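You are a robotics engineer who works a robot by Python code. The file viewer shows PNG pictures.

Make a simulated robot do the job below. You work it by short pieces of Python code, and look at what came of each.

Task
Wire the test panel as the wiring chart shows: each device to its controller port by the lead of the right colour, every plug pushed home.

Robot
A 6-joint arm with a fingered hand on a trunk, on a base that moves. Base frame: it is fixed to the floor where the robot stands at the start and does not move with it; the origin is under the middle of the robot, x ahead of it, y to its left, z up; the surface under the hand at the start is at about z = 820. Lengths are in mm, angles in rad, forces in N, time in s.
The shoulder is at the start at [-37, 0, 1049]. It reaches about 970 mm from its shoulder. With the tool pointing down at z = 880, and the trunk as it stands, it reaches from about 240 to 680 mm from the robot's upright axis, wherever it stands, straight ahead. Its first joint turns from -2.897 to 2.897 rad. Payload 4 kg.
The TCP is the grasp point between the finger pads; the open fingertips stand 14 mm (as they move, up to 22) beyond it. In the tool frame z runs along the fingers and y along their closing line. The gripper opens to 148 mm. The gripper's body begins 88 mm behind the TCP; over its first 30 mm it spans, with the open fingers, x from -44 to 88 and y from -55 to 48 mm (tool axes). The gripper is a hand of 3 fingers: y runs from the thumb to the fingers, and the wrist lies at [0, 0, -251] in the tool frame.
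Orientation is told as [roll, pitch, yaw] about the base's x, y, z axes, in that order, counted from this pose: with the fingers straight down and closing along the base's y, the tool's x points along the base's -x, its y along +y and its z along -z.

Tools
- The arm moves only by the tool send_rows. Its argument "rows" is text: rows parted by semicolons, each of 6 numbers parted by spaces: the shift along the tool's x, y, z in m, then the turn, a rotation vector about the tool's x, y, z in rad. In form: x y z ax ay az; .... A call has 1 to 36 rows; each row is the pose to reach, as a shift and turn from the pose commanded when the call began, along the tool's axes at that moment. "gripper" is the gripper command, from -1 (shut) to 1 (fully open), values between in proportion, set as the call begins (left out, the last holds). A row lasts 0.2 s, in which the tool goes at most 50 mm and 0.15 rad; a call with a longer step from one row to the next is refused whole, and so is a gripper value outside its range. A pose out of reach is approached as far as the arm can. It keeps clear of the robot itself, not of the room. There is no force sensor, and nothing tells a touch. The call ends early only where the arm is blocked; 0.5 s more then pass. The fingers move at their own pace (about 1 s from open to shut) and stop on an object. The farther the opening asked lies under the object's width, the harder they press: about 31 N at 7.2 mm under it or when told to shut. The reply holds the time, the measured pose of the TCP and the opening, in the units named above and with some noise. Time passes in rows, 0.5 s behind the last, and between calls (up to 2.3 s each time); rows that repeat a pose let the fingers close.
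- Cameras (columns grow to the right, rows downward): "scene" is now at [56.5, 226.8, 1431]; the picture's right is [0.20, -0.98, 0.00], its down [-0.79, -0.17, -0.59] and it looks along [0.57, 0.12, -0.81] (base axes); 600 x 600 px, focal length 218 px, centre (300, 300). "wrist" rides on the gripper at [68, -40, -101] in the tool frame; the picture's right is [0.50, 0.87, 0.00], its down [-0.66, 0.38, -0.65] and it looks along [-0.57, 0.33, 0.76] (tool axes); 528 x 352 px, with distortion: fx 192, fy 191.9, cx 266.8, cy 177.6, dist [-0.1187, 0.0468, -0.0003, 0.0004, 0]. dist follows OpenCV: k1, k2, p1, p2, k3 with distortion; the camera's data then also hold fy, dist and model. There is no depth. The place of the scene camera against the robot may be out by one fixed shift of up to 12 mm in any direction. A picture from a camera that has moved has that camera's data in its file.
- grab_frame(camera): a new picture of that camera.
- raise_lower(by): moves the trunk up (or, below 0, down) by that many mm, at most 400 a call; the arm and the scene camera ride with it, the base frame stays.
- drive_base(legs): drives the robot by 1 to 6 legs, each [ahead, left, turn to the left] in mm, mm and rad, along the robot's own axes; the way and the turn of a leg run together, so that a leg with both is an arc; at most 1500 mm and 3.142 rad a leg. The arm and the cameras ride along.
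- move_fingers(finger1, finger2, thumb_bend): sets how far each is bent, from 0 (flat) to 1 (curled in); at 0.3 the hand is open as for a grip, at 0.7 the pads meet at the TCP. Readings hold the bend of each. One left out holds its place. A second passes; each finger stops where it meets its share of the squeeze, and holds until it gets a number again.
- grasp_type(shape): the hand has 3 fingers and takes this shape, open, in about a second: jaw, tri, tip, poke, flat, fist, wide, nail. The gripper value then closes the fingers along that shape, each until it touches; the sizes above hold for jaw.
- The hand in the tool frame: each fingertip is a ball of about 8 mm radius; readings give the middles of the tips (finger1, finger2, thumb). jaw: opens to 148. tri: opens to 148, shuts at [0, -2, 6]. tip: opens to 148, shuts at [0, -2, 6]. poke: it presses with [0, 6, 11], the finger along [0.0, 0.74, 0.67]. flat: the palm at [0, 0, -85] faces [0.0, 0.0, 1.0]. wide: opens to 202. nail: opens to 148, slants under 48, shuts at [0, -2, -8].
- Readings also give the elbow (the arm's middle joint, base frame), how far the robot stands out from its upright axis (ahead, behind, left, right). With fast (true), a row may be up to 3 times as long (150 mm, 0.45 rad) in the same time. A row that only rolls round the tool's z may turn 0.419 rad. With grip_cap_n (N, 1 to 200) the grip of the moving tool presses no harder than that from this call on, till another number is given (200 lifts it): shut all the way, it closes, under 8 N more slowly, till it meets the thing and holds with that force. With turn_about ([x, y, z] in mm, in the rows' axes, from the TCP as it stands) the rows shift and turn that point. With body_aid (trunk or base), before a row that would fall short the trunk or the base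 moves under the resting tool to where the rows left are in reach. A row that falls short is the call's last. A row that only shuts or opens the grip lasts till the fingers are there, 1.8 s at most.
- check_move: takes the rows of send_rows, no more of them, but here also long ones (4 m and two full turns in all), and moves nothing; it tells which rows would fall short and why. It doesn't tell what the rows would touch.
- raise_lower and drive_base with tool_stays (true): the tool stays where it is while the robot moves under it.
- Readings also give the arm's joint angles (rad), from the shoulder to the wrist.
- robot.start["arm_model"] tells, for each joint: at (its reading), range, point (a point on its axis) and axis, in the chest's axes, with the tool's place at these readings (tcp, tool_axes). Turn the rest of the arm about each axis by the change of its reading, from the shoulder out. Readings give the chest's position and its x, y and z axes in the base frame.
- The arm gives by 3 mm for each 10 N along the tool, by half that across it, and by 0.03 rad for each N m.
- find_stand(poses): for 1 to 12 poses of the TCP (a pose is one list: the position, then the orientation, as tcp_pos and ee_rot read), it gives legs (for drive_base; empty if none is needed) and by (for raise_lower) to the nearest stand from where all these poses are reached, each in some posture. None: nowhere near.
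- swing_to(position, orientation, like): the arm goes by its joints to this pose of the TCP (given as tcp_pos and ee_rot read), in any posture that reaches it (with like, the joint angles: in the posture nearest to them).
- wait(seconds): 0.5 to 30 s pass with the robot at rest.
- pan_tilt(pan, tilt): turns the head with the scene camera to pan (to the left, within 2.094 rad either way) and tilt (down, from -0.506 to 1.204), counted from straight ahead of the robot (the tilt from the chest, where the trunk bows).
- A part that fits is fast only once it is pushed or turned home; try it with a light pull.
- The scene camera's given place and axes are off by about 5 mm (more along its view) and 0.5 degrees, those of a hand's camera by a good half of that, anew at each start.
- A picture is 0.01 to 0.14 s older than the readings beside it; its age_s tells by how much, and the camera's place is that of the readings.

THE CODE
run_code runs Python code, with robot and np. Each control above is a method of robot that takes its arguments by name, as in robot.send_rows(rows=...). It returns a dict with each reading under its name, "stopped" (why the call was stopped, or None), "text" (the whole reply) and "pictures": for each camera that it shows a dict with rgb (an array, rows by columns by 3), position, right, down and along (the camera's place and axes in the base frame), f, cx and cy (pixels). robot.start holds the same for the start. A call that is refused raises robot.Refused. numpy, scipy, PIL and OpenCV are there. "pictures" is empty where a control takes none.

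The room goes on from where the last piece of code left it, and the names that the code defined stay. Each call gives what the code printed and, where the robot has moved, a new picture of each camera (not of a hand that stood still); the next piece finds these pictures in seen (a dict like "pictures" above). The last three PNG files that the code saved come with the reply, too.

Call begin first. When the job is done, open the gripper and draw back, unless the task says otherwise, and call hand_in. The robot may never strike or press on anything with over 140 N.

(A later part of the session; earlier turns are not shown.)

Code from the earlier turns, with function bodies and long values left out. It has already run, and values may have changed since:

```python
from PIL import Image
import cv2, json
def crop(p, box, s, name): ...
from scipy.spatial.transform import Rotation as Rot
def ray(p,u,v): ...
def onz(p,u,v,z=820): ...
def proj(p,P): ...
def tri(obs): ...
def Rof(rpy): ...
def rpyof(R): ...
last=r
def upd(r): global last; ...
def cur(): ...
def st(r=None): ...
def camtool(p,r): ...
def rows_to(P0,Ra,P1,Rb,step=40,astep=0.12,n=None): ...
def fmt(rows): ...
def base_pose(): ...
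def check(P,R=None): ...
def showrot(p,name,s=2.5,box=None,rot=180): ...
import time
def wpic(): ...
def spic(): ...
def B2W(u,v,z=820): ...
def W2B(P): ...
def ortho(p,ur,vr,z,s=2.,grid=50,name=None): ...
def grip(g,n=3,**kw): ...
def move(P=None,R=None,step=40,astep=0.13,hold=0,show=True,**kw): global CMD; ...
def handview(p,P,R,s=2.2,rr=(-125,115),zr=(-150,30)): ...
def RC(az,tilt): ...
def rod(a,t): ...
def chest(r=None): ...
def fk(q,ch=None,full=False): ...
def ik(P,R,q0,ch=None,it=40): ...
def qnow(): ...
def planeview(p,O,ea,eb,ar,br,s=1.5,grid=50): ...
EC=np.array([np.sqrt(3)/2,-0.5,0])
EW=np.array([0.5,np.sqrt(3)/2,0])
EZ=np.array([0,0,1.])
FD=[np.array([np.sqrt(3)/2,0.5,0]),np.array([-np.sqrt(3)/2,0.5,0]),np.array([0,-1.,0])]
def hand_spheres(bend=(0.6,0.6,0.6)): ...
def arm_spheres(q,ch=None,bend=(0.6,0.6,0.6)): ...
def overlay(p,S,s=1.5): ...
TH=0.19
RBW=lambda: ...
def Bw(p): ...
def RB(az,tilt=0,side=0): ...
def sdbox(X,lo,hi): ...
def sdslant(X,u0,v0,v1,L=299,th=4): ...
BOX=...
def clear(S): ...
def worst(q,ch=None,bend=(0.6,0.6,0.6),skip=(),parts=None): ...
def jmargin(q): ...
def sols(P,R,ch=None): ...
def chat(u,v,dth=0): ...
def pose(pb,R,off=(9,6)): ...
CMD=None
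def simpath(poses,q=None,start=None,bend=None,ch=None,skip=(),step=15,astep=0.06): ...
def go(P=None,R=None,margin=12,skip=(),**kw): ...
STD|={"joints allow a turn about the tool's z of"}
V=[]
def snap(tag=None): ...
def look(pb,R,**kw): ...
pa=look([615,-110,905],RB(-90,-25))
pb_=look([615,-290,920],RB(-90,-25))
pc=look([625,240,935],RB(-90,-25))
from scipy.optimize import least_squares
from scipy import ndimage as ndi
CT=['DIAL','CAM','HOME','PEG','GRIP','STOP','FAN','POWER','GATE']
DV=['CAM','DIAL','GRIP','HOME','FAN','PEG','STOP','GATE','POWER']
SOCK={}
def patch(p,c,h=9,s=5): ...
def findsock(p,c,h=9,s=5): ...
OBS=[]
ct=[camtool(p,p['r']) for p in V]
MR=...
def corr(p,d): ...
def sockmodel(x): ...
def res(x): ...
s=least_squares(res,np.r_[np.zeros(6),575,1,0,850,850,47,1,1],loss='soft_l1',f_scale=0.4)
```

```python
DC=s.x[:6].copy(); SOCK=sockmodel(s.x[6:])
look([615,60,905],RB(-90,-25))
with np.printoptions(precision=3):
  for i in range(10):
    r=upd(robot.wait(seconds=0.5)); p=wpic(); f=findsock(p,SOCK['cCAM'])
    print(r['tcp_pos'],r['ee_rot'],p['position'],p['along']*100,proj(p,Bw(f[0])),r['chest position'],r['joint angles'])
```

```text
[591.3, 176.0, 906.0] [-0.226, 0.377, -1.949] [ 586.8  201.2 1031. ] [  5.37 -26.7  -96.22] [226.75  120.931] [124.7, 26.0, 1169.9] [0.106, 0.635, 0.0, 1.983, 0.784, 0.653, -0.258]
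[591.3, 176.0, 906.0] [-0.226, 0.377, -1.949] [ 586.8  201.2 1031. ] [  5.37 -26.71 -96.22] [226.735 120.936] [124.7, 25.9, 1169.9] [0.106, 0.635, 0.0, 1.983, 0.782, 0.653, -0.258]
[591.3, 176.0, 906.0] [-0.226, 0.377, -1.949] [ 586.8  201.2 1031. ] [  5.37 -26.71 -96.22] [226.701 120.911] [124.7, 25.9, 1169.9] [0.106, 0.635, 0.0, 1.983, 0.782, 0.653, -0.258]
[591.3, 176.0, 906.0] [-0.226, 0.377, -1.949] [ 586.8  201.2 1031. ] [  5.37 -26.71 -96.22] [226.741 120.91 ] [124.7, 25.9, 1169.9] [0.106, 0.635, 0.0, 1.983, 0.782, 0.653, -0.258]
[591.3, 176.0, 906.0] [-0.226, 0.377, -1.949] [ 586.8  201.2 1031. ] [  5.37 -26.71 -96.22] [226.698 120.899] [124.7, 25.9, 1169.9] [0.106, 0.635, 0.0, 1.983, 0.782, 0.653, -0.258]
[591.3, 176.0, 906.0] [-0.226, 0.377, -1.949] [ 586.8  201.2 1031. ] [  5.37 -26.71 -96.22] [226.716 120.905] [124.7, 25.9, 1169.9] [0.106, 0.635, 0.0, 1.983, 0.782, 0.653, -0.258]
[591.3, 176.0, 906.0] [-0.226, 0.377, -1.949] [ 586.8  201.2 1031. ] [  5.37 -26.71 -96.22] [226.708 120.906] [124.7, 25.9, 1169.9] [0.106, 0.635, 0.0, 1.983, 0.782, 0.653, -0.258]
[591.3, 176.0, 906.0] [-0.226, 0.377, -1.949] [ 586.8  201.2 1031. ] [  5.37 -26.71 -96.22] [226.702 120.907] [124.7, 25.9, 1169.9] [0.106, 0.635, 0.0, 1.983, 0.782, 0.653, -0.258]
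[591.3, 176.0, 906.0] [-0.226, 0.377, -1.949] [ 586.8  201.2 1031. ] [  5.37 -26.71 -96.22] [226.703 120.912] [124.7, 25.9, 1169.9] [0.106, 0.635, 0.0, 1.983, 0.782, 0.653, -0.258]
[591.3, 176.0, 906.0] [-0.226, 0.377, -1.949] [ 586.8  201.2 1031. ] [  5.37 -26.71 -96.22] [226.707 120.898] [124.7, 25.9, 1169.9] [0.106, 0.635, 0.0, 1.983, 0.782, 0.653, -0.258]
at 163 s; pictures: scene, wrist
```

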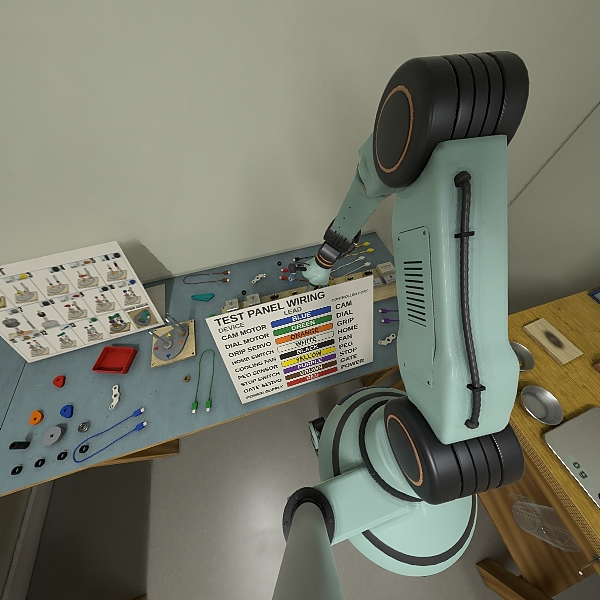

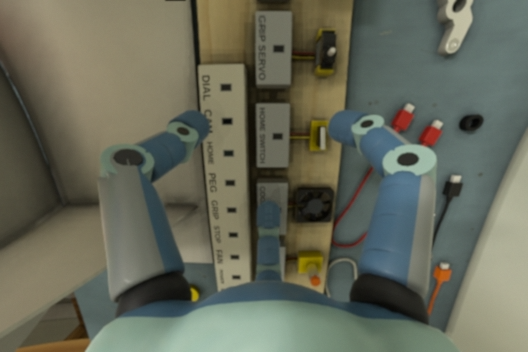

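```python
def cpic(tag=None):
    p=snap(tag); return corr(p,DC)
def look(pb,R,**kw):
    go(Bw(pb),R,show=False,hold=2,**kw); return cpic()
look([700,60,950],RB(-90,-20))
p1=look([780,70,865],RB(-90,-20))
look([780,60,900],RB(-90,10))
p2=look([785,60,862],RB(-90,40))
a=ortho(p1,(735,835),(30,140),826,6,grid=10)
q=proj(p2,Bw([785,95,825])); print(q)
showrot(p2,'b.png',6,(int(q[0])-100,max(0,int(q[1])-60),int(q[0])+100,max(0,int(q[1])-60)+120))
Image.fromarray(a).save('a.png')
```

```text
[272.4  84.4]
at 168 s; pictures: scene, wrist, b.png, a.png
```

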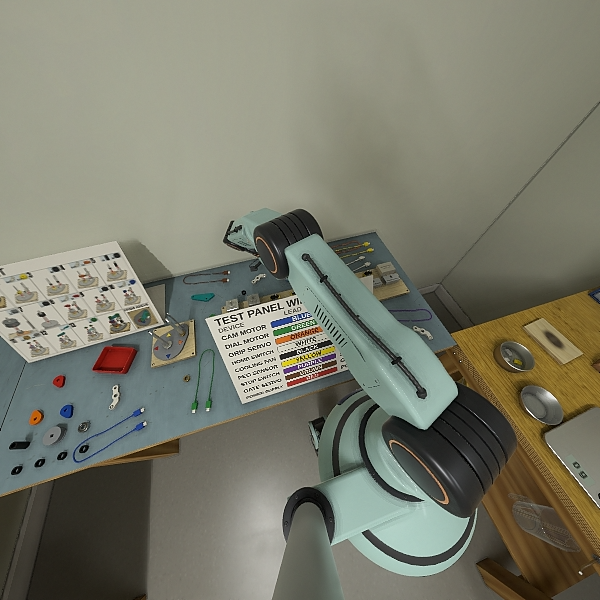

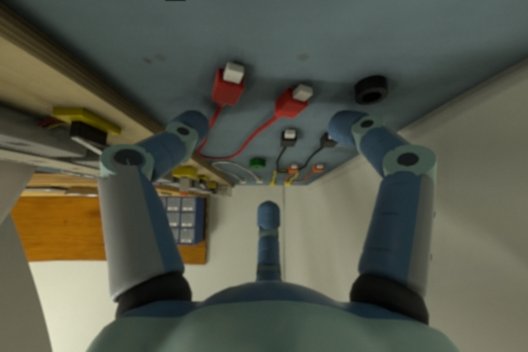

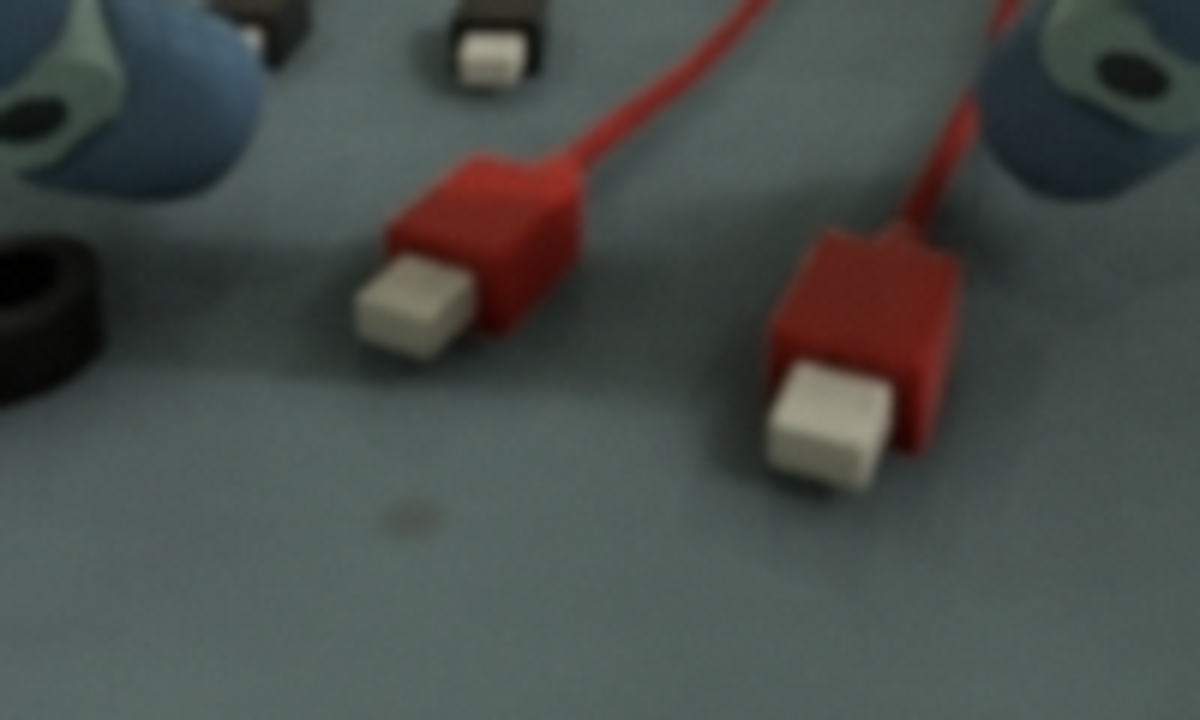

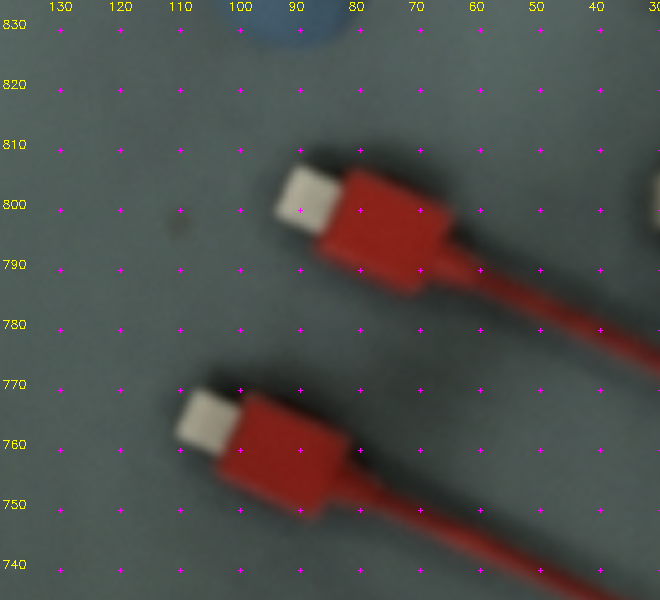

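```python
DIM=dict(LB=17.,WB=14.,TB=10.,LN=8.,WN=8.4,TN=5.,LR=8.,RR=2.4)
def boxfaces(a0,a1,w,t):
    c=np.array([[a,y*w/2,z*t/2] for a in (a0,a1) for y in (-1,1) for z in (-1,1)])
    return [(c[[0,1,3,2]],[-1,0,0]),(c[[4,5,7,6]],[1,0,0]),(c[[0,1,5,4]],[0,-1,0]),(c[[2,3,7,6]],[0,1,0]),(c[[0,2,6,4]],[0,0,-1]),(c[[1,3,7,5]],[0,0,1])]
SS=6
def render_plug(p,O,Rp,box,D):
    x0,y0,x1,y1=box; lab=np.zeros(((y1-y0)*SS,(x1-x0)*SS),np.uint8); cam=Rp.T@(p['position']-O)
    def fill(X,i,hull=False):
        q=((proj(p,O+X@Rp.T)-[x0,y0]+0.5)*SS-0.5)
        q=np.round(q*16).astype(np.int32)
        if hull: q=cv2.convexHull(q)
        cv2.fillConvexPoly(lab,q,int(i),8,4)
    def dbox(F,i0):
        for j,(X,n) in enumerate(F):
            if (cam-X[0])@np.array(n)>0: fill(X,i0+j)
    t=np.linspace(0,6.283,12,endpoint=False)
    rel=np.vstack([np.c_[t*0-D['LB'],D['RR']*np.cos(t),D['RR']*np.sin(t)],np.c_[t*0-D['LB']-D['LR'],0.85*D['RR']*np.cos(t),0.85*D['RR']*np.sin(t)]])
    B=lambda:dbox(boxfaces(-D['LB'],0,D['WB'],D['TB']),1);N=lambda:dbox(boxfaces(0,D['LN'],D['WN'],D['TN']),7);T=lambda:fill(rel,13,True)
    for f in ([T,B,N] if cam[0]>0 else [N,B,T] if cam[0]<-D['LB'] else [N,T,B]): f()
    return lab
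def layers(lab,ids,sig):
    h,w=lab.shape[0]//SS,lab.shape[1]//SS
    return np.stack([cv2.GaussianBlur(cv2.resize((lab==i).astype(np.float32),(w,h),interpolation=cv2.INTER_AREA),(0,0),sig,borderType=cv2.BORDER_REPLICATE) for i in ids],-1)
class View:
    def __init__(s,p,O,Rp,D=None,mask=None,band=4,shadow=True,bgimg=None):
        D=D or DIM; s.p=p; c=np.array([[a,y,z] for a in (-D['LB']-D['LR'],D['LN']) for y in (-8,8) for z in (-6,6)]); q=proj(p,O+c@Rp.T)
        H,W=p['rgb'].shape[:2]
        s.box=(max(0,int(q[:,0].min())-8),max(0,int(q[:,1].min())-8),min(W,int(q[:,0].max())+9),min(H,int(q[:,1].max())+9)); x0,y0,x1,y1=s.box
        s.im=p['rgb'][y0:y1,x0:x1].astype(np.float32); lab=render_plug(p,O,Rp,s.box,D)
        s.ids=[i for i in range(1,14) if (lab==i).sum()>SS*SS*1.5]
        sil=cv2.resize(((lab>0)&(lab<13)).astype(np.float32),(x1-x0,y1-y0),interpolation=cv2.INTER_AREA)>0.3
        s.m=ndi.distance_transform_edt(~sil)<=band
        if mask is not None: s.m&=mask[y0:y1,x0:x1]
        Y,X=np.mgrid[0:y1-y0,0:x1-x0]; s.X=(X-X.mean())/20;s.Y=(Y-Y.mean())/20; s.shadow=shadow
    def model(s,O,Rp,D,sig):
        L=layers(render_plug(s.p,O,Rp,s.box,D),s.ids,sig); f=L.sum(-1); bg=1-f
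        ex=[bg,bg*s.X,bg*s.Y]
        if s.shadow: g=cv2.GaussianBlur(f,(0,0),3.5); ex+=[bg*g,bg*g*s.X,bg*g*s.Y]
        A=np.concatenate([L,np.stack(ex,-1)],-1); a=A[s.m].astype(float)
        co=np.linalg.solve(a.T@a+1e-3*np.eye(a.shape[1]),a.T@s.im[s.m]); s.co=co
        return A@co
    def res(s,O,Rp,D,sig): return (s.model(O,Rp,D,sig)-s.im)[s.m].ravel()
    def show(s,O,Rp,D=None,sig=1.,k=6):
        D=D or DIM; M=np.clip(s.model(O,Rp,D,sig),0,255); M[~s.m]*=0.3
        a=cv2.resize(s.im,None,fx=SS,fy=SS,interpolation=cv2.INTER_CUBIC); lab=render_plug(s.p,O,Rp,s.box,D)
        e=(lab!=np.roll(lab,1,0))|(lab!=np.roll(lab,1,1)); b=a.copy(); b[e]=(0,255,255)
        return np.clip(np.hstack([b,cv2.resize(M,None,fx=SS,fy=SS,interpolation=cv2.INTER_CUBIC)]),0,255).astype(np.uint8)
def gn(f,x,h,it=8,c=12.,prior=None):
    x=np.array(x,float);h=np.array(h,float);rho=lambda r:np.sum(np.sqrt(1+(r/c)**2)-1)*2*c*c
    pr=lambda x:0 if prior is None else np.sum(((x-prior[0])*prior[1])**2)
    r=f(x);E=rho(r)+pr(x)
    for _ in range(it):
        J=np.stack([(f(x+h*e)-f(x-h*e))/(2*h@e) for e in np.eye(len(x))],1); w=1/np.sqrt(1+(r/c)**2)
        H=J.T@(J*w[:,None]);g=J.T@(w*r)
        if prior is not None: H=H+np.diag(prior[1]**2);g=g+prior[1]**2*(x-prior[0])
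        d=-np.linalg.solve(H+1e-6*np.diag(np.diag(H))+1e-9*np.eye(len(x)),g); ok=False
        for a in (1.5,1,0.5,0.2):
            rn=f(x+a*d);En=rho(rn)+pr(x+a*d)
            if En<E: x=x+a*d;r=rn;E=En;ok=True;break
        if not ok or np.abs(a*d/h).max()<0.1: break
    return x,np.sqrt(np.mean(r**2)),H
def flatpose(u,v,z,ang,roll=0): 
    return Bw([u,v,z]),(Rot.from_rotvec([0,0,TH+np.radians(ang)])*Rot.from_rotvec([np.radians(roll),0,0])).as_matrix()
def stack(ims,name,horiz=False):
    ax=1 if not horiz else 0; n=max(i.shape[ax] for i in ims)
    ims=[np.pad(i,((0,n-i.shape[0] if horiz else 0),(0,0 if horiz else n-i.shape[1]),(0,0))) for i in ims]
    Image.fromarray((np.hstack if horiz else np.vstack)(ims)).save(name)
t0=time.time()
inits=[(763,101,112),(799,85,112)]
pv=[p1,corr(V[-2],DC),p2]
X=np.array([763,101,113,799,85,113, 826, 17,14,10,8,8.4,5,1.0, 0,0,0,0])
def unp(x):
    D=dict(DIM,LB=x[7],WB=x[8],TB=x[9],LN=x[10],WN=x[11],TN=x[12]); return D
def pz(x,j,i):
    off=np.zeros(2) if i==0 else x[14+2*(i-1):16+2*(i-1)]
    return flatpose(x[3*j]+off[0],x[3*j+1]+off[1],x[6],180-x[3*j+2])
for rep in range(3):
    vs=[(View(p,*pz(X,j,i),unp(X)),j,i) for i,p in enumerate(pv) for j in range(2)]
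    X,e,H=gn(lambda x:np.concatenate([v.res(*pz(x,j,i),unp(x),x[13]) for v,j,i in vs]),X,[.2,.2,1]*2+[.2]*7+[.05]+[.2]*4,it=4,prior=(np.zeros(18),np.r_[np.zeros(14),[200]*4]))
    with np.printoptions(precision=2): print(X,e,time.time()-t0)
stack([v.show(*pz(X,j,i),unp(X),X[13]) for v,j,i in vs if j==0],'a.png')
```

```text
[763.55 101.89 114.26 800.17  85.22 114.35 825.97  17.94  13.65   8.49   8.35   8.2    3.82   1.18   0.51   0.59   0.21   0.05] 6.127831685865639 2.0948188304901123
[763.57 101.96 114.13 800.28  85.26 114.33 825.94  17.9   13.71   8.39   8.22   8.19   3.88   1.17   0.45   0.48   0.17  -0.02] 6.174515905887271 4.223992109298706
[763.57 101.96 114.13 800.28  85.26 114.33 825.94  17.9   13.71   8.39   8.22   8.19   3.88   1.17   0.45   0.48   0.17  -0.02] 6.1818216943423305 4.818390130996704
at 168 s; pictures: a.png
```

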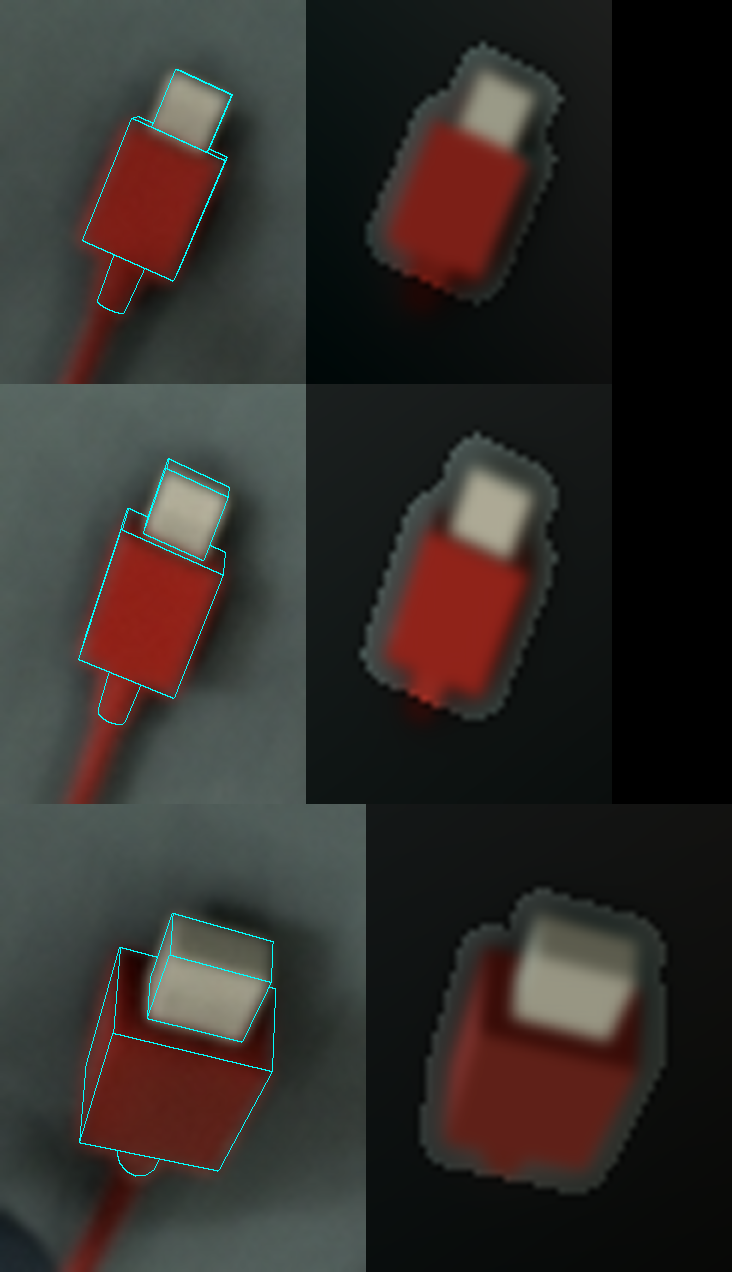

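```python
DIM.update(LB=18.,WB=13.8,TB=8.6,LN=8.1,WN=8.1,TN=4.0); SIG=1.17; ZT=821.6
ct=[camtool(p,p['r']) for p in V]; CAMG=np.mean([c[0] for c in ct],0); MRG=MR.as_matrix()
def toolcam():
    Rn=MRG@Rot.from_rotvec(DC[3:]/1000).as_matrix(); pos=CAMG+MRG@DC[:3]
    return pos,Rn
print(CAMG,toolcam()[0])
def toolof(p):
    """tool pose that goes with a corrected picture"""
    c,Rn=toolcam(); R=np.stack([p['right'],p['down'],p['along']],1)@Rn.T; return p['position']-R@c,R
def fingers(f1=None,f2=None,th=None):
    kw={k:v for k,v in dict(finger1=f1,finger2=f2,thumb_bend=th).items() if v is not None}
    r=upd(robot.move_fingers(**kw)); return r
def fitflat(p,u,v,ang,z=None,mask=None,roll=0,reps=2):
    z=z or ZT+(DIM['TB'] if roll==0 else DIM['WB'])/2; x=np.array([u,v,ang],float)
    for rep in range(reps):
        vw=View(p,*flatpose(x[0],x[1],z,x[2],roll),mask=mask,band=5 if rep==0 else 3)
        x,e,H=gn(lambda x:vw.res(*flatpose(x[0],x[1],z,x[2],roll),DIM,SIG),x,[.3,.3,1.5])
    return x,e,vw.show(*flatpose(x[0],x[1],z,x[2],roll),sig=SIG)
PIN=(8.7,6)
def graspP(u,v,ang,alpha=0,a=-11,h=8.0):
    R=RB(ang-180,-alpha); d=np.array([np.cos(np.radians(ang)),np.sin(np.radians(ang))])
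    return pose([u+a*d[0],v+a*d[1],ZT+h],R,PIN),R
look([780,60,900],RB(-90,10))
fingers(0.6,0.0,0.6)
P,R=graspP(763.6,102,65.9)
go(P+[0,0,60],R); go(P+[0,0,20],R,hold=2,margin=5)
p=cpic(); x,e,im=fitflat(p,763.6,102,65.9); print(x,e,last['fingertips'])
Pt,Rt=toolof(p); o=cv2.resize(p['rgb'],None,fx=4,fy=4,interpolation=cv2.INTER_CUBIC)
for f in last['fingertips']:
    X=Pt+Rt@np.array(f); q=proj(p,X); cv2.circle(o,(int(q[0]*4+2),int(q[1]*4+2)),int(4*192*8/np.linalg.norm(X-p['position'])),(255,255,0),1)
stack([o[250:800,700:1450],im],'a.png')
```

```text
[  68.4  -39.6 -102.8] [  69.4  -41.1 -105.8]
t 171.8 tcp [724.3, 223.7, 895.4] rot [0.003, 0.0, -2.326] w 31.6 q [-0.136, 0.867, 0.0, 1.395, -0.017, 0.806, 1.094] stop None
  err [-1.8 -1.5 -0.2] [-2. -2. -1.] mrad
t 172.6 tcp [723.6, 224.6, 856.3] rot [0.004, -0.001, -2.323] w 31.3 q [-0.136, 0.941, 0.0, 1.379, -0.019, 0.749, 1.093] stop None
  err [-2.5 -0.6  0.7] [-3. -2.  2.] mrad
[763.9 101.7  65.8] 7.424916673302618 [[23.1, 14.1, 5.7], [-97.9, 56.7, -13.3], [0.2, -27.2, 5.7]]
at 173 s; pictures: scene, wrist, a.png
```

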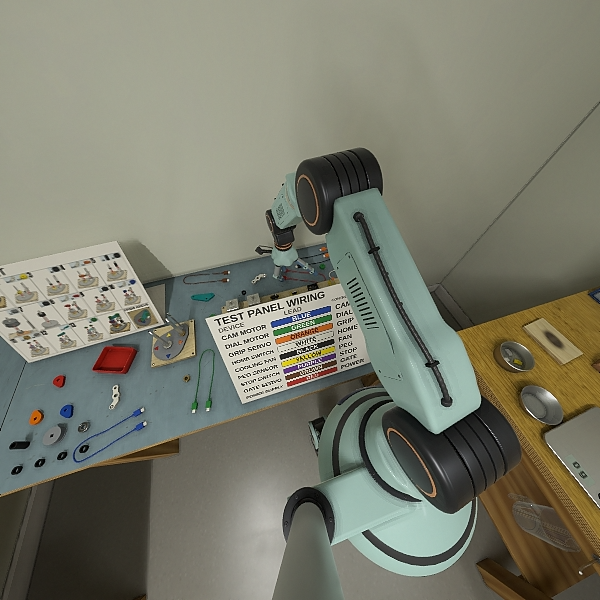

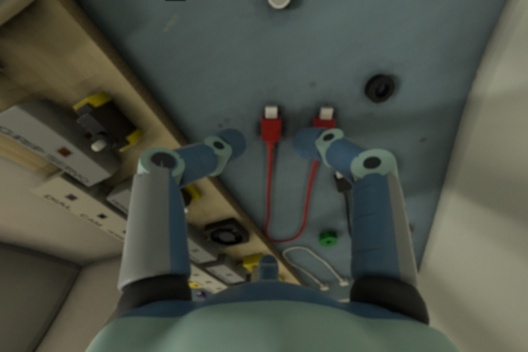

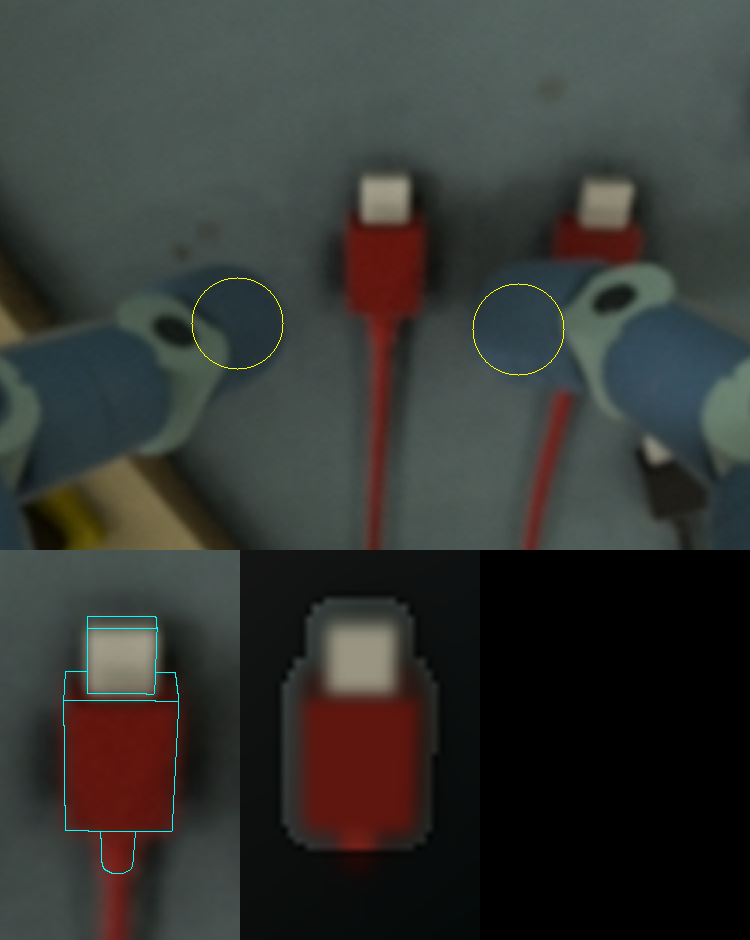

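```python
def rel(d,R=None,**kw):
    P0,Ra=base_pose(); return move(P0+np.array(d,float),R,**kw)
def meas(p=None):
    p=p or cpic(); Pt,Rt=toolof(p); return (Pt+np.array(last['tcp_pos']))/2,Rt
fingers(0.625,None,0.625)
p=cpic(); x,e,im=fitflat(p,*x); Pt,Rt=toolof(p)
P,R=graspP(*x); d=P-Pt; print(d)
rel(d+[0,0,4],hold=1,step=10,show=False)
for i in range(6):
    Pm,_=meas(); print(round(CMD[0][2],1),Pm-CMD[0],last['fingertips'][0],last['fingertips'][2])
    if i<5: rel([0,0,-1.2],hold=1,show=False)
p=cpic(); showrot(p,'a.png',4,(190,90,350,210),0)
```

```text
[  1.5   1.6 -20.4]
839.2 [-1.6 -0.6 -1.2] [20.2, 11.8, 6.3] [-0.3, -22.9, 6.3]
838.0 [-1.6 -0.6  0. ] [20.2, 11.8, 6.3] [-0.3, -22.9, 6.3]
836.8 [-1.6 -1.2 -1.1] [20.2, 11.8, 6.3] [-0.3, -22.9, 6.3]
835.6 [-2.2 -0.9 -0.2] [20.2, 11.8, 6.3] [-0.3, -22.9, 6.3]
834.4 [-1.1 -1.   0.5] [20.2, 11.8, 6.3] [0.2, -22.8, 5.3]
833.2 [-0.3 -0.8  1.9] [19.8, 11.0, 5.6] [-0.2, -23.0, 6.2]
at 178 s; pictures: scene, wrist, a.png
```

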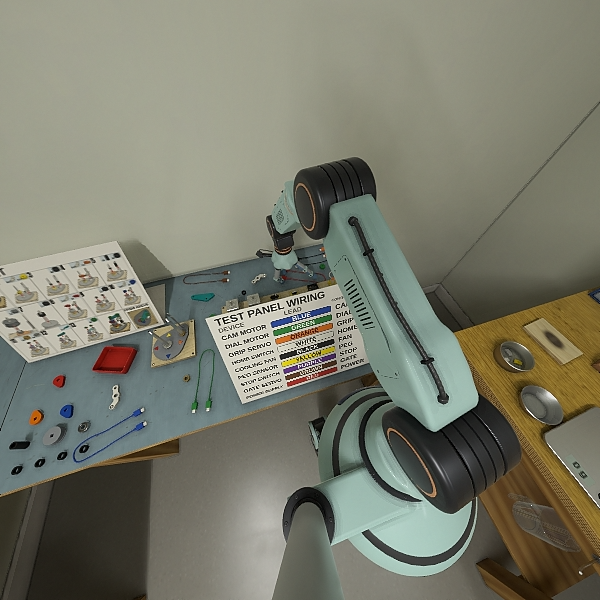

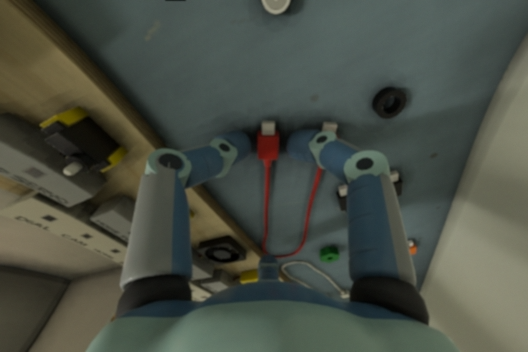

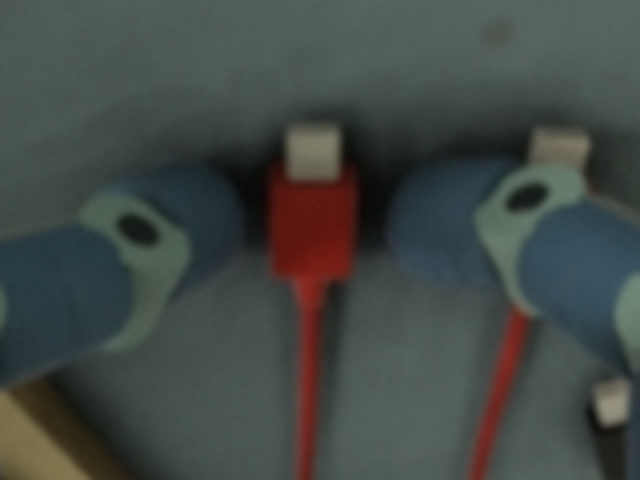

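```python
rel([0,0,1.6],hold=1,show=False,grip_cap_n=15)
pre=cpic()
r=fingers(0.72,None,0.72); print(r['bend'],r['fingertips'],r['width']); upd(robot.wait(seconds=0.5)); print(last['bend'],last['fingertips'])
g0=cpic()
rel([0,0,30],step=8,hold=2); print(last['bend'],last['fingertips'])
g1=cpic()
def zoom(p,box=(205,95,335,205),s=4): return cv2.resize(p['rgb'][box[1]:box[3],box[0]:box[2]],None,fx=s,fy=s,interpolation=cv2.INTER_CUBIC)
stack([zoom(pre),zoom(g0),zoom(g1)],'a.png',True)
```

```text
[0.62, 0.0, 0.71] [[17.9, 12.2, 8.3], [-97.9, 56.7, -13.3], [0.1, -5.1, 5.2]] 9.6
[0.61, 0.0, 0.72] [[18.9, 12.3, 7.8], [-97.9, 56.7, -13.3], [0.3, -2.9, 4.7]]
t 181.7 tcp [726.1, 227.2, 865.6] rot [-0.001, -0.001, -2.323] w 11.6 q [-0.136, 0.93, 0.0, 1.367, -0.012, 0.775, 1.089] stop None
  err [-1.5  0.4  0.8] [-0.  1.  2.] mrad
[0.62, 0.0, 0.7] [[18.3, 10.7, 7.8], [-97.9, 56.7, -13.3], [-0.2, -9.1, 6.5]]
at 182 s; pictures: scene, wrist, a.png
```

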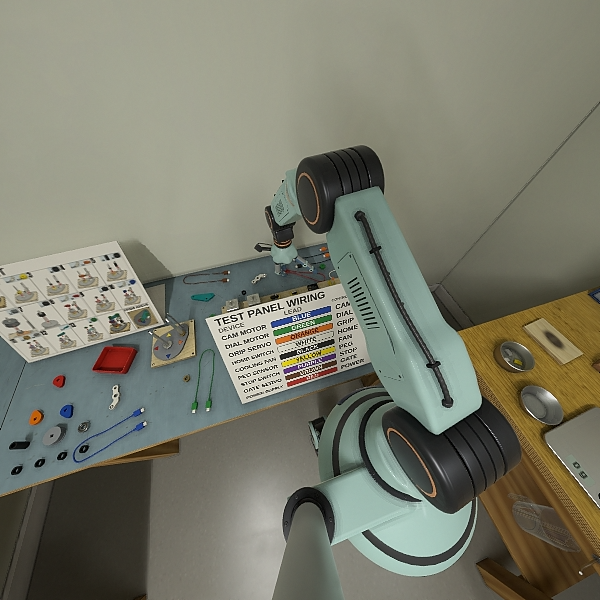

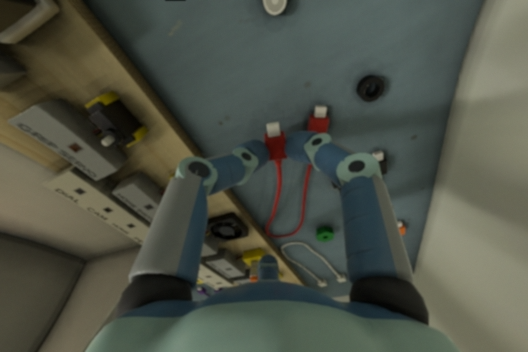

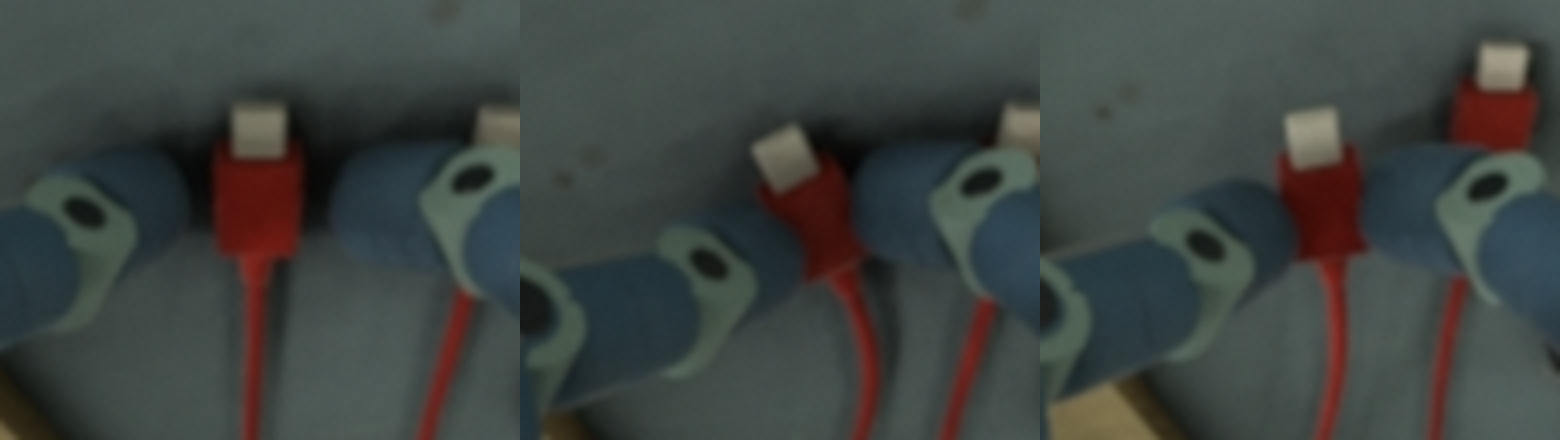

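```python
def fst(): 
    f=np.array(last['fingertips']); print(last['bend'],f[0],f[2],'gap %.1f'%(np.linalg.norm(f[0]-f[2])-16))
rel([0,0,-24],step=8,hold=1,show=False)
ims=[]
for b in (0.68,0.67):
    fingers(b,None,b); upd(robot.wait(seconds=0.5)); fst(); ims.append(zoom(cpic()))
stack(ims,'a.png',True)
```

```text
[0.63, 0.0, 0.68] [15.2 11.3  8.7] [ 0.1 -7.8  2.4] gap 9.1
[0.62, 0.0, 0.67] [21.2  6.7  7.8] [ 0.3 -8.5  2.8] gap 10.3
at 186 s; pictures: scene, wrist, a.png
```

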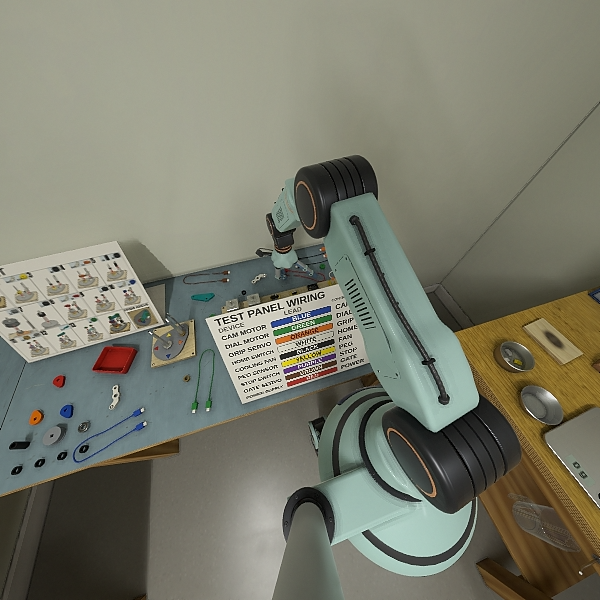

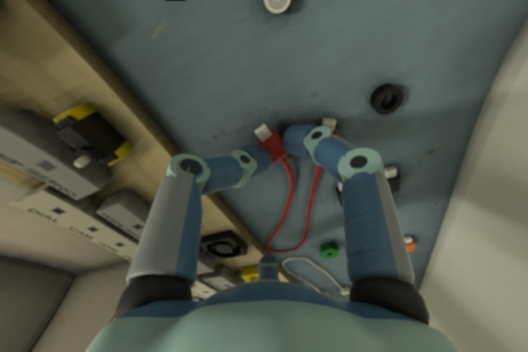

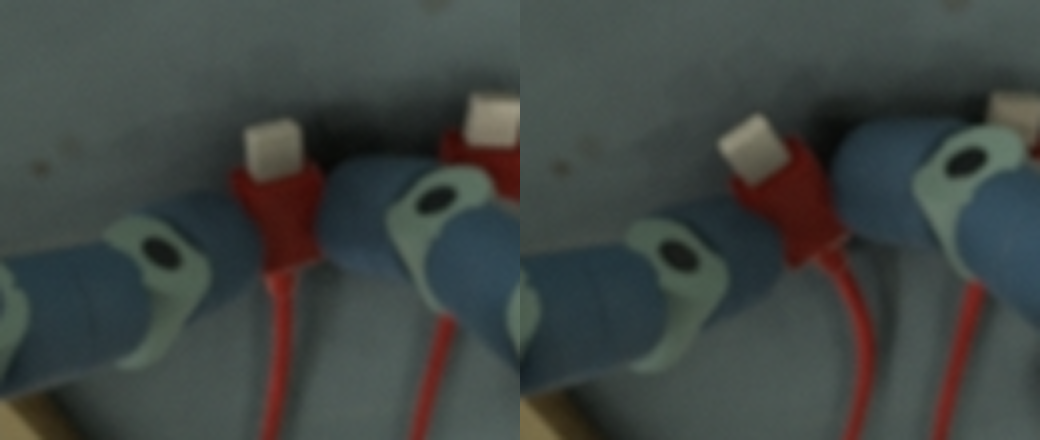

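```python
rel([0,0,-4],step=8,hold=1,show=False)
fingers(0.61,None,0.61); fst()
rel([0,0,25],step=10,hold=1,show=False,grip_cap_n=200)
p=cpic(); ortho(p,(720,830),(30,140),ZT+8.6,5,grid=10,name='a.png');
```

```text
[0.62, 0.0, 0.62] [21.2  6.7  7.8] [  0.4 -17.8   3. ] gap 16.5
at 189 s; pictures: scene, wrist, a.png
```

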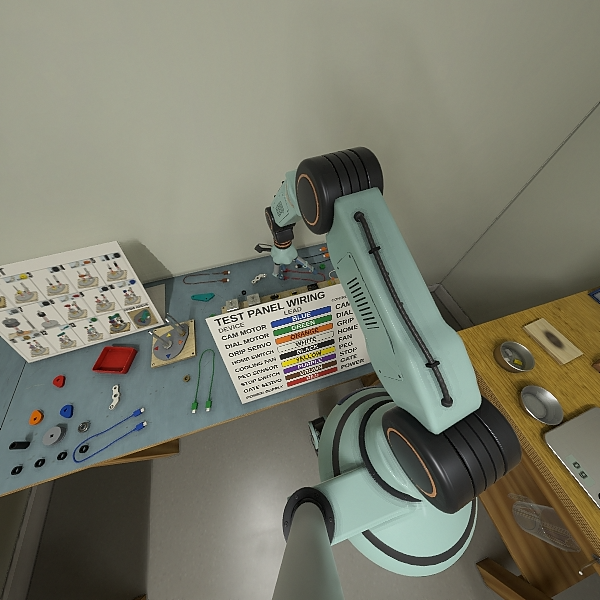

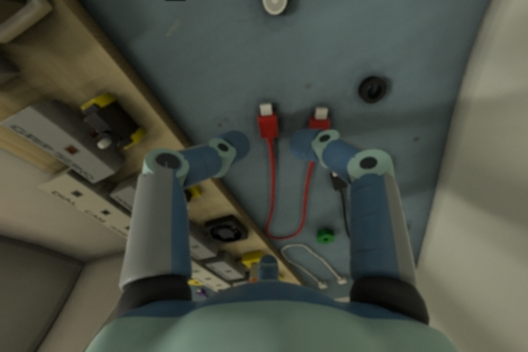

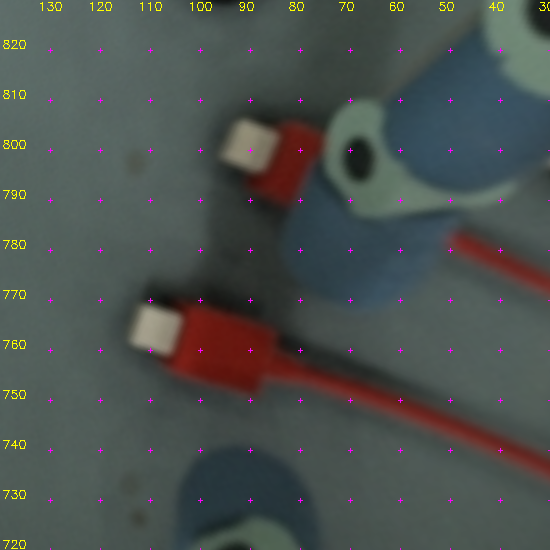

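```python
ZP=829.0
def graspP(u,v,ang,alpha=0,a=-11,h=0.8):
    R=RB(ang-180,-alpha); d=np.array([np.cos(np.radians(ang)),np.sin(np.radians(ang))])
    return pose([u+a*d[0],v+a*d[1],ZP+h],R,PIN),R
x,e,im=fitflat(p,762,104,76); print(x,e)
fingers(0.625,None,0.625); fst()
P,R=graspP(*x,a=-10); move(P+[1.5,0.6,15],R,hold=2,show=False)
p=cpic(); x,e,im=fitflat(p,*x); Pt,Rt=toolof(p); P,R=graspP(*x,a=-10); d=P-Pt; print(x,e,d)
rel(d,hold=2,step=8); ims=[zoom(cpic(),s=3)]
for b in (0.645,0.655,0.665,0.675):
    fingers(b,None,b); upd(robot.wait(seconds=0.7)); fst(); ims.append(zoom(cpic(),s=3))
stack(ims,'a.png',True)
```

```text
[762.5 104.1  73.9] 5.762612600890392
[0.62, 0.0, 0.61] [20.2 11.   6.5] [ -0.3 -23.2   6.2] gap 23.9
[763.6 105.2  73. ] 6.802735503313132 [  0.2   1.3 -15.2]
t 191.9 tcp [728.0, 230.0, 836.7] rot [-0.001, -0.002, -2.186] w 24.7 q [-0.138, 0.991, 0.0, 1.339, -0.014, 0.744, 0.956] stop None
  err [-1.2  0.5  1.1] [-1.  2. -1.] mrad
[0.64, 0.0, 0.63] [16.6 10.1  6.3] [  0.1 -18.9   5.7] gap 17.4
[0.65, 0.0, 0.64] [14.1  9.3  6.5] [ -0.1 -17.1   6. ] gap 14.0
[0.66, 0.0, 0.67] [12.8  7.6  6.2] [  0.  -14.4   6.8] gap 9.5
[0.66, 0.0, 0.66] [12.1  7.4  7.1] [  0.3 -14.3   5.1] gap 8.8
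at 199 s; pictures: scene, wrist, a.png
```

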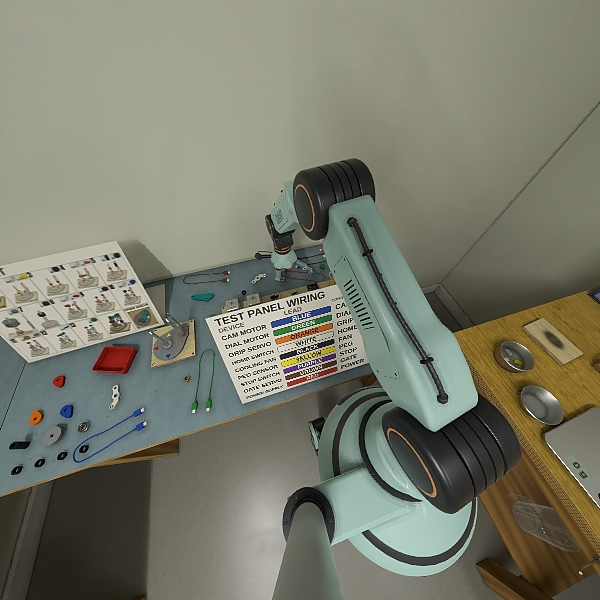

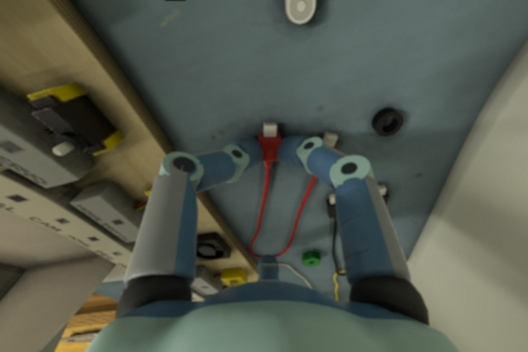

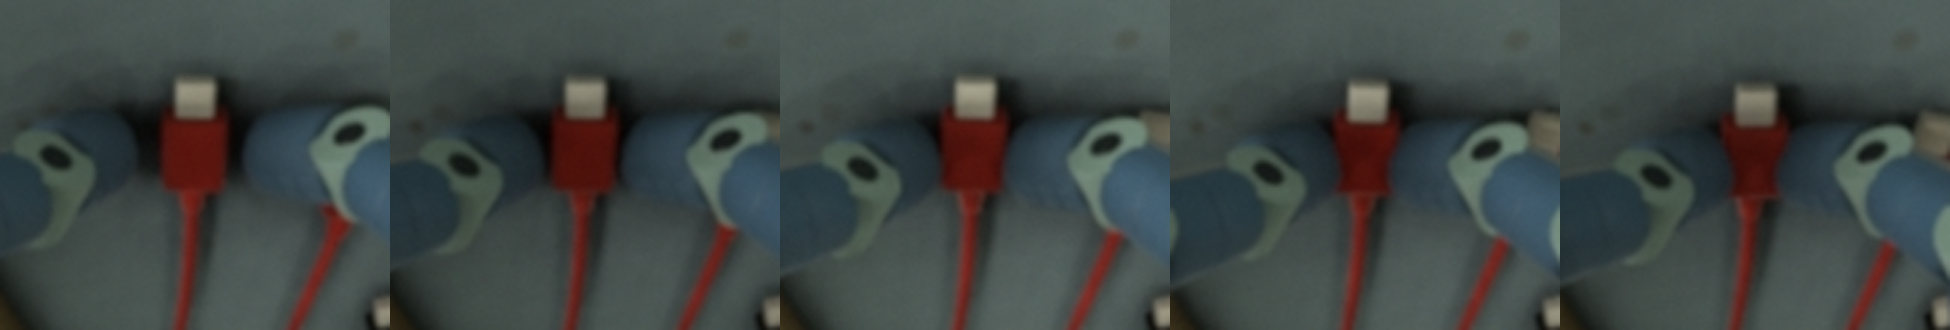

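```python
def fingermask(p,grow=1.0):
    Pt,Rt=toolof(p); m=np.ones(p['rgb'].shape[:2],np.uint8)
    for k in (0,2):
        f=np.array(p['r']['fingertips'][k]); d=FD[k]; r=f@d; tip=d*r+EZ*6; dip=d*(r+17)+EZ*-5
        for t,rad in ((0,8.3),(0.25,10),(0.5,11),(1,11),(1.7,11)):
            X=Pt+Rt@(tip+(dip-tip)*t); q=proj(p,X); cv2.circle(m,(int(q[0]*16),int(q[1]*16)),int(16*(192*rad/np.linalg.norm(X-p['position'])+grow)),0,-1,8,4)
    return m>0
HB=np.stack([EC,EW,EZ],1)   # hand axes: e (to camera side), w (pinch line), z
def inhand(h):
    """h = e,w,z of the plug's shoulder centre; beta (deg, nose from tool z toward the camera), yaw, roll"""
    Rh=Rot.from_euler('YZX',[h[3]-90,h[4],h[5]],degrees=True).as_matrix()
    return HB@np.array(h[:3]),HB@Rh
def worldplug(h,Pt,Rt):
    o,Rh=inhand(h); return Pt+Rt@o,Rt@Rh
def h0(beta,a=10,t=3.8): 
    b=np.radians(beta); return np.array([7.5+a*np.sin(b)-t*np.cos(b),0,6+a*np.cos(b)+t*np.sin(b),beta,0,0])
def fithand(ps,h,reps=3,sig=(3,2,3,30,10,10),shadow=False):
    hp=np.array(h,float); h=hp.copy(); T=[toolof(p) for p in ps]; ms=[fingermask(p) for p in ps]
    for rep in range(reps):
        vs=[View(p,*worldplug(h,*t),mask=m,band=5 if rep==0 else 3,shadow=shadow) for p,t,m in zip(ps,T,ms)]
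        h,e,H=gn(lambda h:np.concatenate([v.res(*worldplug(h,*t),DIM,SIG) for v,t in zip(vs,T)]),h,[.25,.25,.25,1.5,1.5,1.5],prior=(hp,15/np.array(sig,float)))
    return h,e,np.sqrt(np.diag(np.linalg.inv(H)))*e*3,vs[0].show(*worldplug(h,*T[0]),sig=SIG)
o_,R_=inhand([0,0,0,90,0,0]); print(R_[:,0],inhand([0,0,0,0,0,0])[1][:,0])
rel([0,0,40],step=8,hold=2,show=False); fst(); pA=cpic()
h,e,sd,imA=fithand([pA],h0(90)); print(h,e,sd)
P0,R0_=base_pose()
move(P0+[0,0,20],RB(-107,35),hold=2,show=False); fst(); pB=cpic()
h2,e,sd,imB=fithand([pB],h); print(h2,e,sd)
stack([zoom(pA),zoom(pB),imA,imB],'a.png',True)
```

```text
[ 0.9 -0.5  0. ] [ 0. -0.  1.]
[0.66, 0.0, 0.66] [12.1  7.4  7.1] [  0.3 -14.3   5.1] gap 8.8
[15.1  0.3 14.8 87.4  2.9  5.5] 6.197966908119166 [0.3 0.  0.5 0.9 0.3 1.2]
[0.66, 0.0, 0.66] [12.1  7.4  7.1] [  0.3 -14.3   5.1] gap 8.8
[12.9  0.3 18.4 93.1  4.6 12.9] 6.220543900444739 [0.5 0.1 0.9 1.1 0.6 1.9]
at 202 s; pictures: scene, wrist
```

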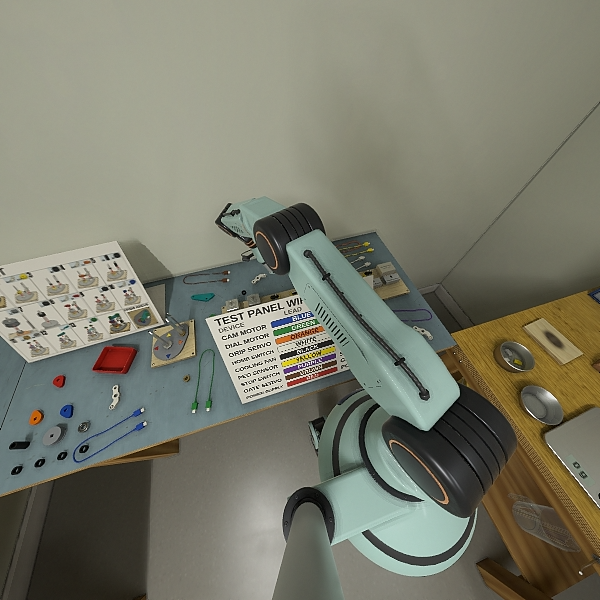

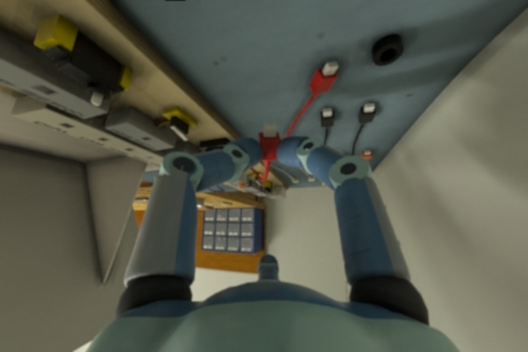

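```python
stack([zoom(pA,(240,110,300,180),7),zoom(pB,(240,110,300,180),7),imA,imB],'a.png',True)
im=Image.open('a.png');print(im.size)
```

```text
(1908, 490)
at 202 s; pictures: a.png
```

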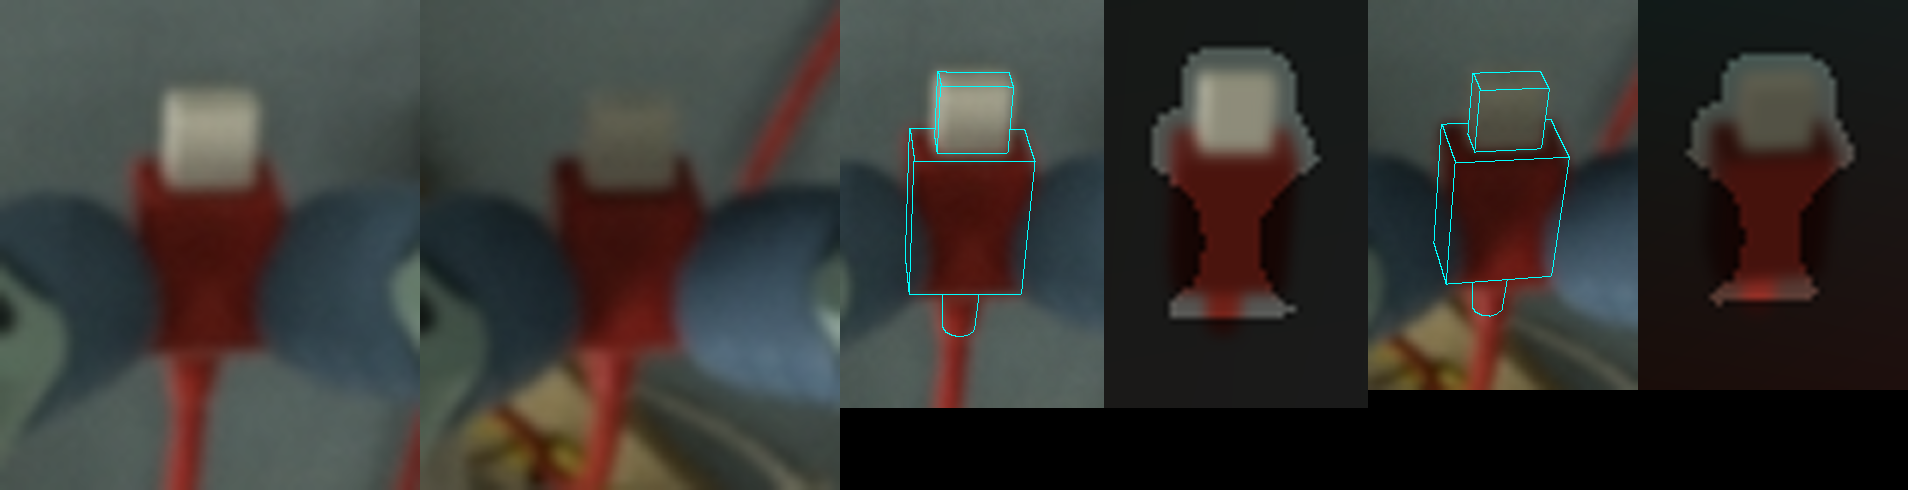

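```python
BOX.update(ctrl=([548,-140,820],[592,141,853]),devs=([599,-335,820],[633,335,853]))
def path(poses,hold=0,**kw):
    global CMD
    while poses:
        part,poses=poses[:34-hold],poses[34-hold:]; P0,Ra=base_pose()
        rows=[np.r_[Ra.T@(P-P0)/1000,Rot.from_matrix(Ra.T@R).as_rotvec()] for P,R in part]
        if not poses: rows+=[rows[-1]]*hold
        r=upd(robot.send_rows(rows=fmt(rows),**kw)); Pm,Rm=cur()
        extra=[l for l in r['text'].split('\n') if l.split(':')[0] not in STD]
        if r['stopped'] or np.linalg.norm(Pm-part[-1][0])>15: CMD=None; st(); print(extra); raise RuntimeError('path stopped')
        if extra: print(extra)
        CMD=part[-1]
    return r
PIN=(7.5,6)
print({k:np.round(v,1).tolist() for k,v in SOCK.items()})
R=RB(-90,40)
go(pose([700,20,905],R,PIN),R,show=False)
go(pose([600,-160,900],R,PIN),R,show=False)
go(pose([572,-160,872],R,PIN),R,hold=2,margin=4)
p=cpic(); fst(); showrot(p,'a.png',4,(150,40,390,220),0)
```

```text
{'cDIAL': [574.0, 120.7, 852.6], 'cCAM': [573.9, 90.6, 852.6], 'cHOME': [573.9, 60.5, 852.6], 'cPEG': [573.9, 30.4, 852.6], 'cGRIP': [573.9, 0.4, 852.6], 'cSTOP': [573.8, -29.7, 852.6], 'cFAN': [573.8, -59.8, 852.6], 'cPOWER': [573.8, -89.8, 852.6], 'cGATE': [573.8, -119.9, 852.6], 'dCAM': [621.2, 304.4, 852.6], 'dDIAL': [621.2, 228.4, 852.6], 'dGRIP': [621.1, 152.4, 852.6], 'dHOME': [621.0, 76.3, 852.6], 'dFAN': [621.0, 0.3, 852.6], 'dPEG': [620.9, -75.7, 852.6], 'dSTOP': [620.8, -151.7, 852.6], 'dGATE': [620.8, -227.7, 852.6], 'dPOWER': [620.7, -303.7, 852.6]}
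t 205.4 tcp [591.1, -51.9, 881.8] rot [0.394, -0.589, -2.026] w 9.9 q [0.009, 0.726, 0.0, 2.107, -1.302, 0.728, 1.731] stop None
  err [-1.2 -1.   0.4] [ 2.  2. -1.] mrad
[0.66, 0.0, 0.66] [12.1  7.4  7.1] [  0.3 -14.3   5.1] gap 8.8
at 205 s; pictures: scene, wrist, a.png
```

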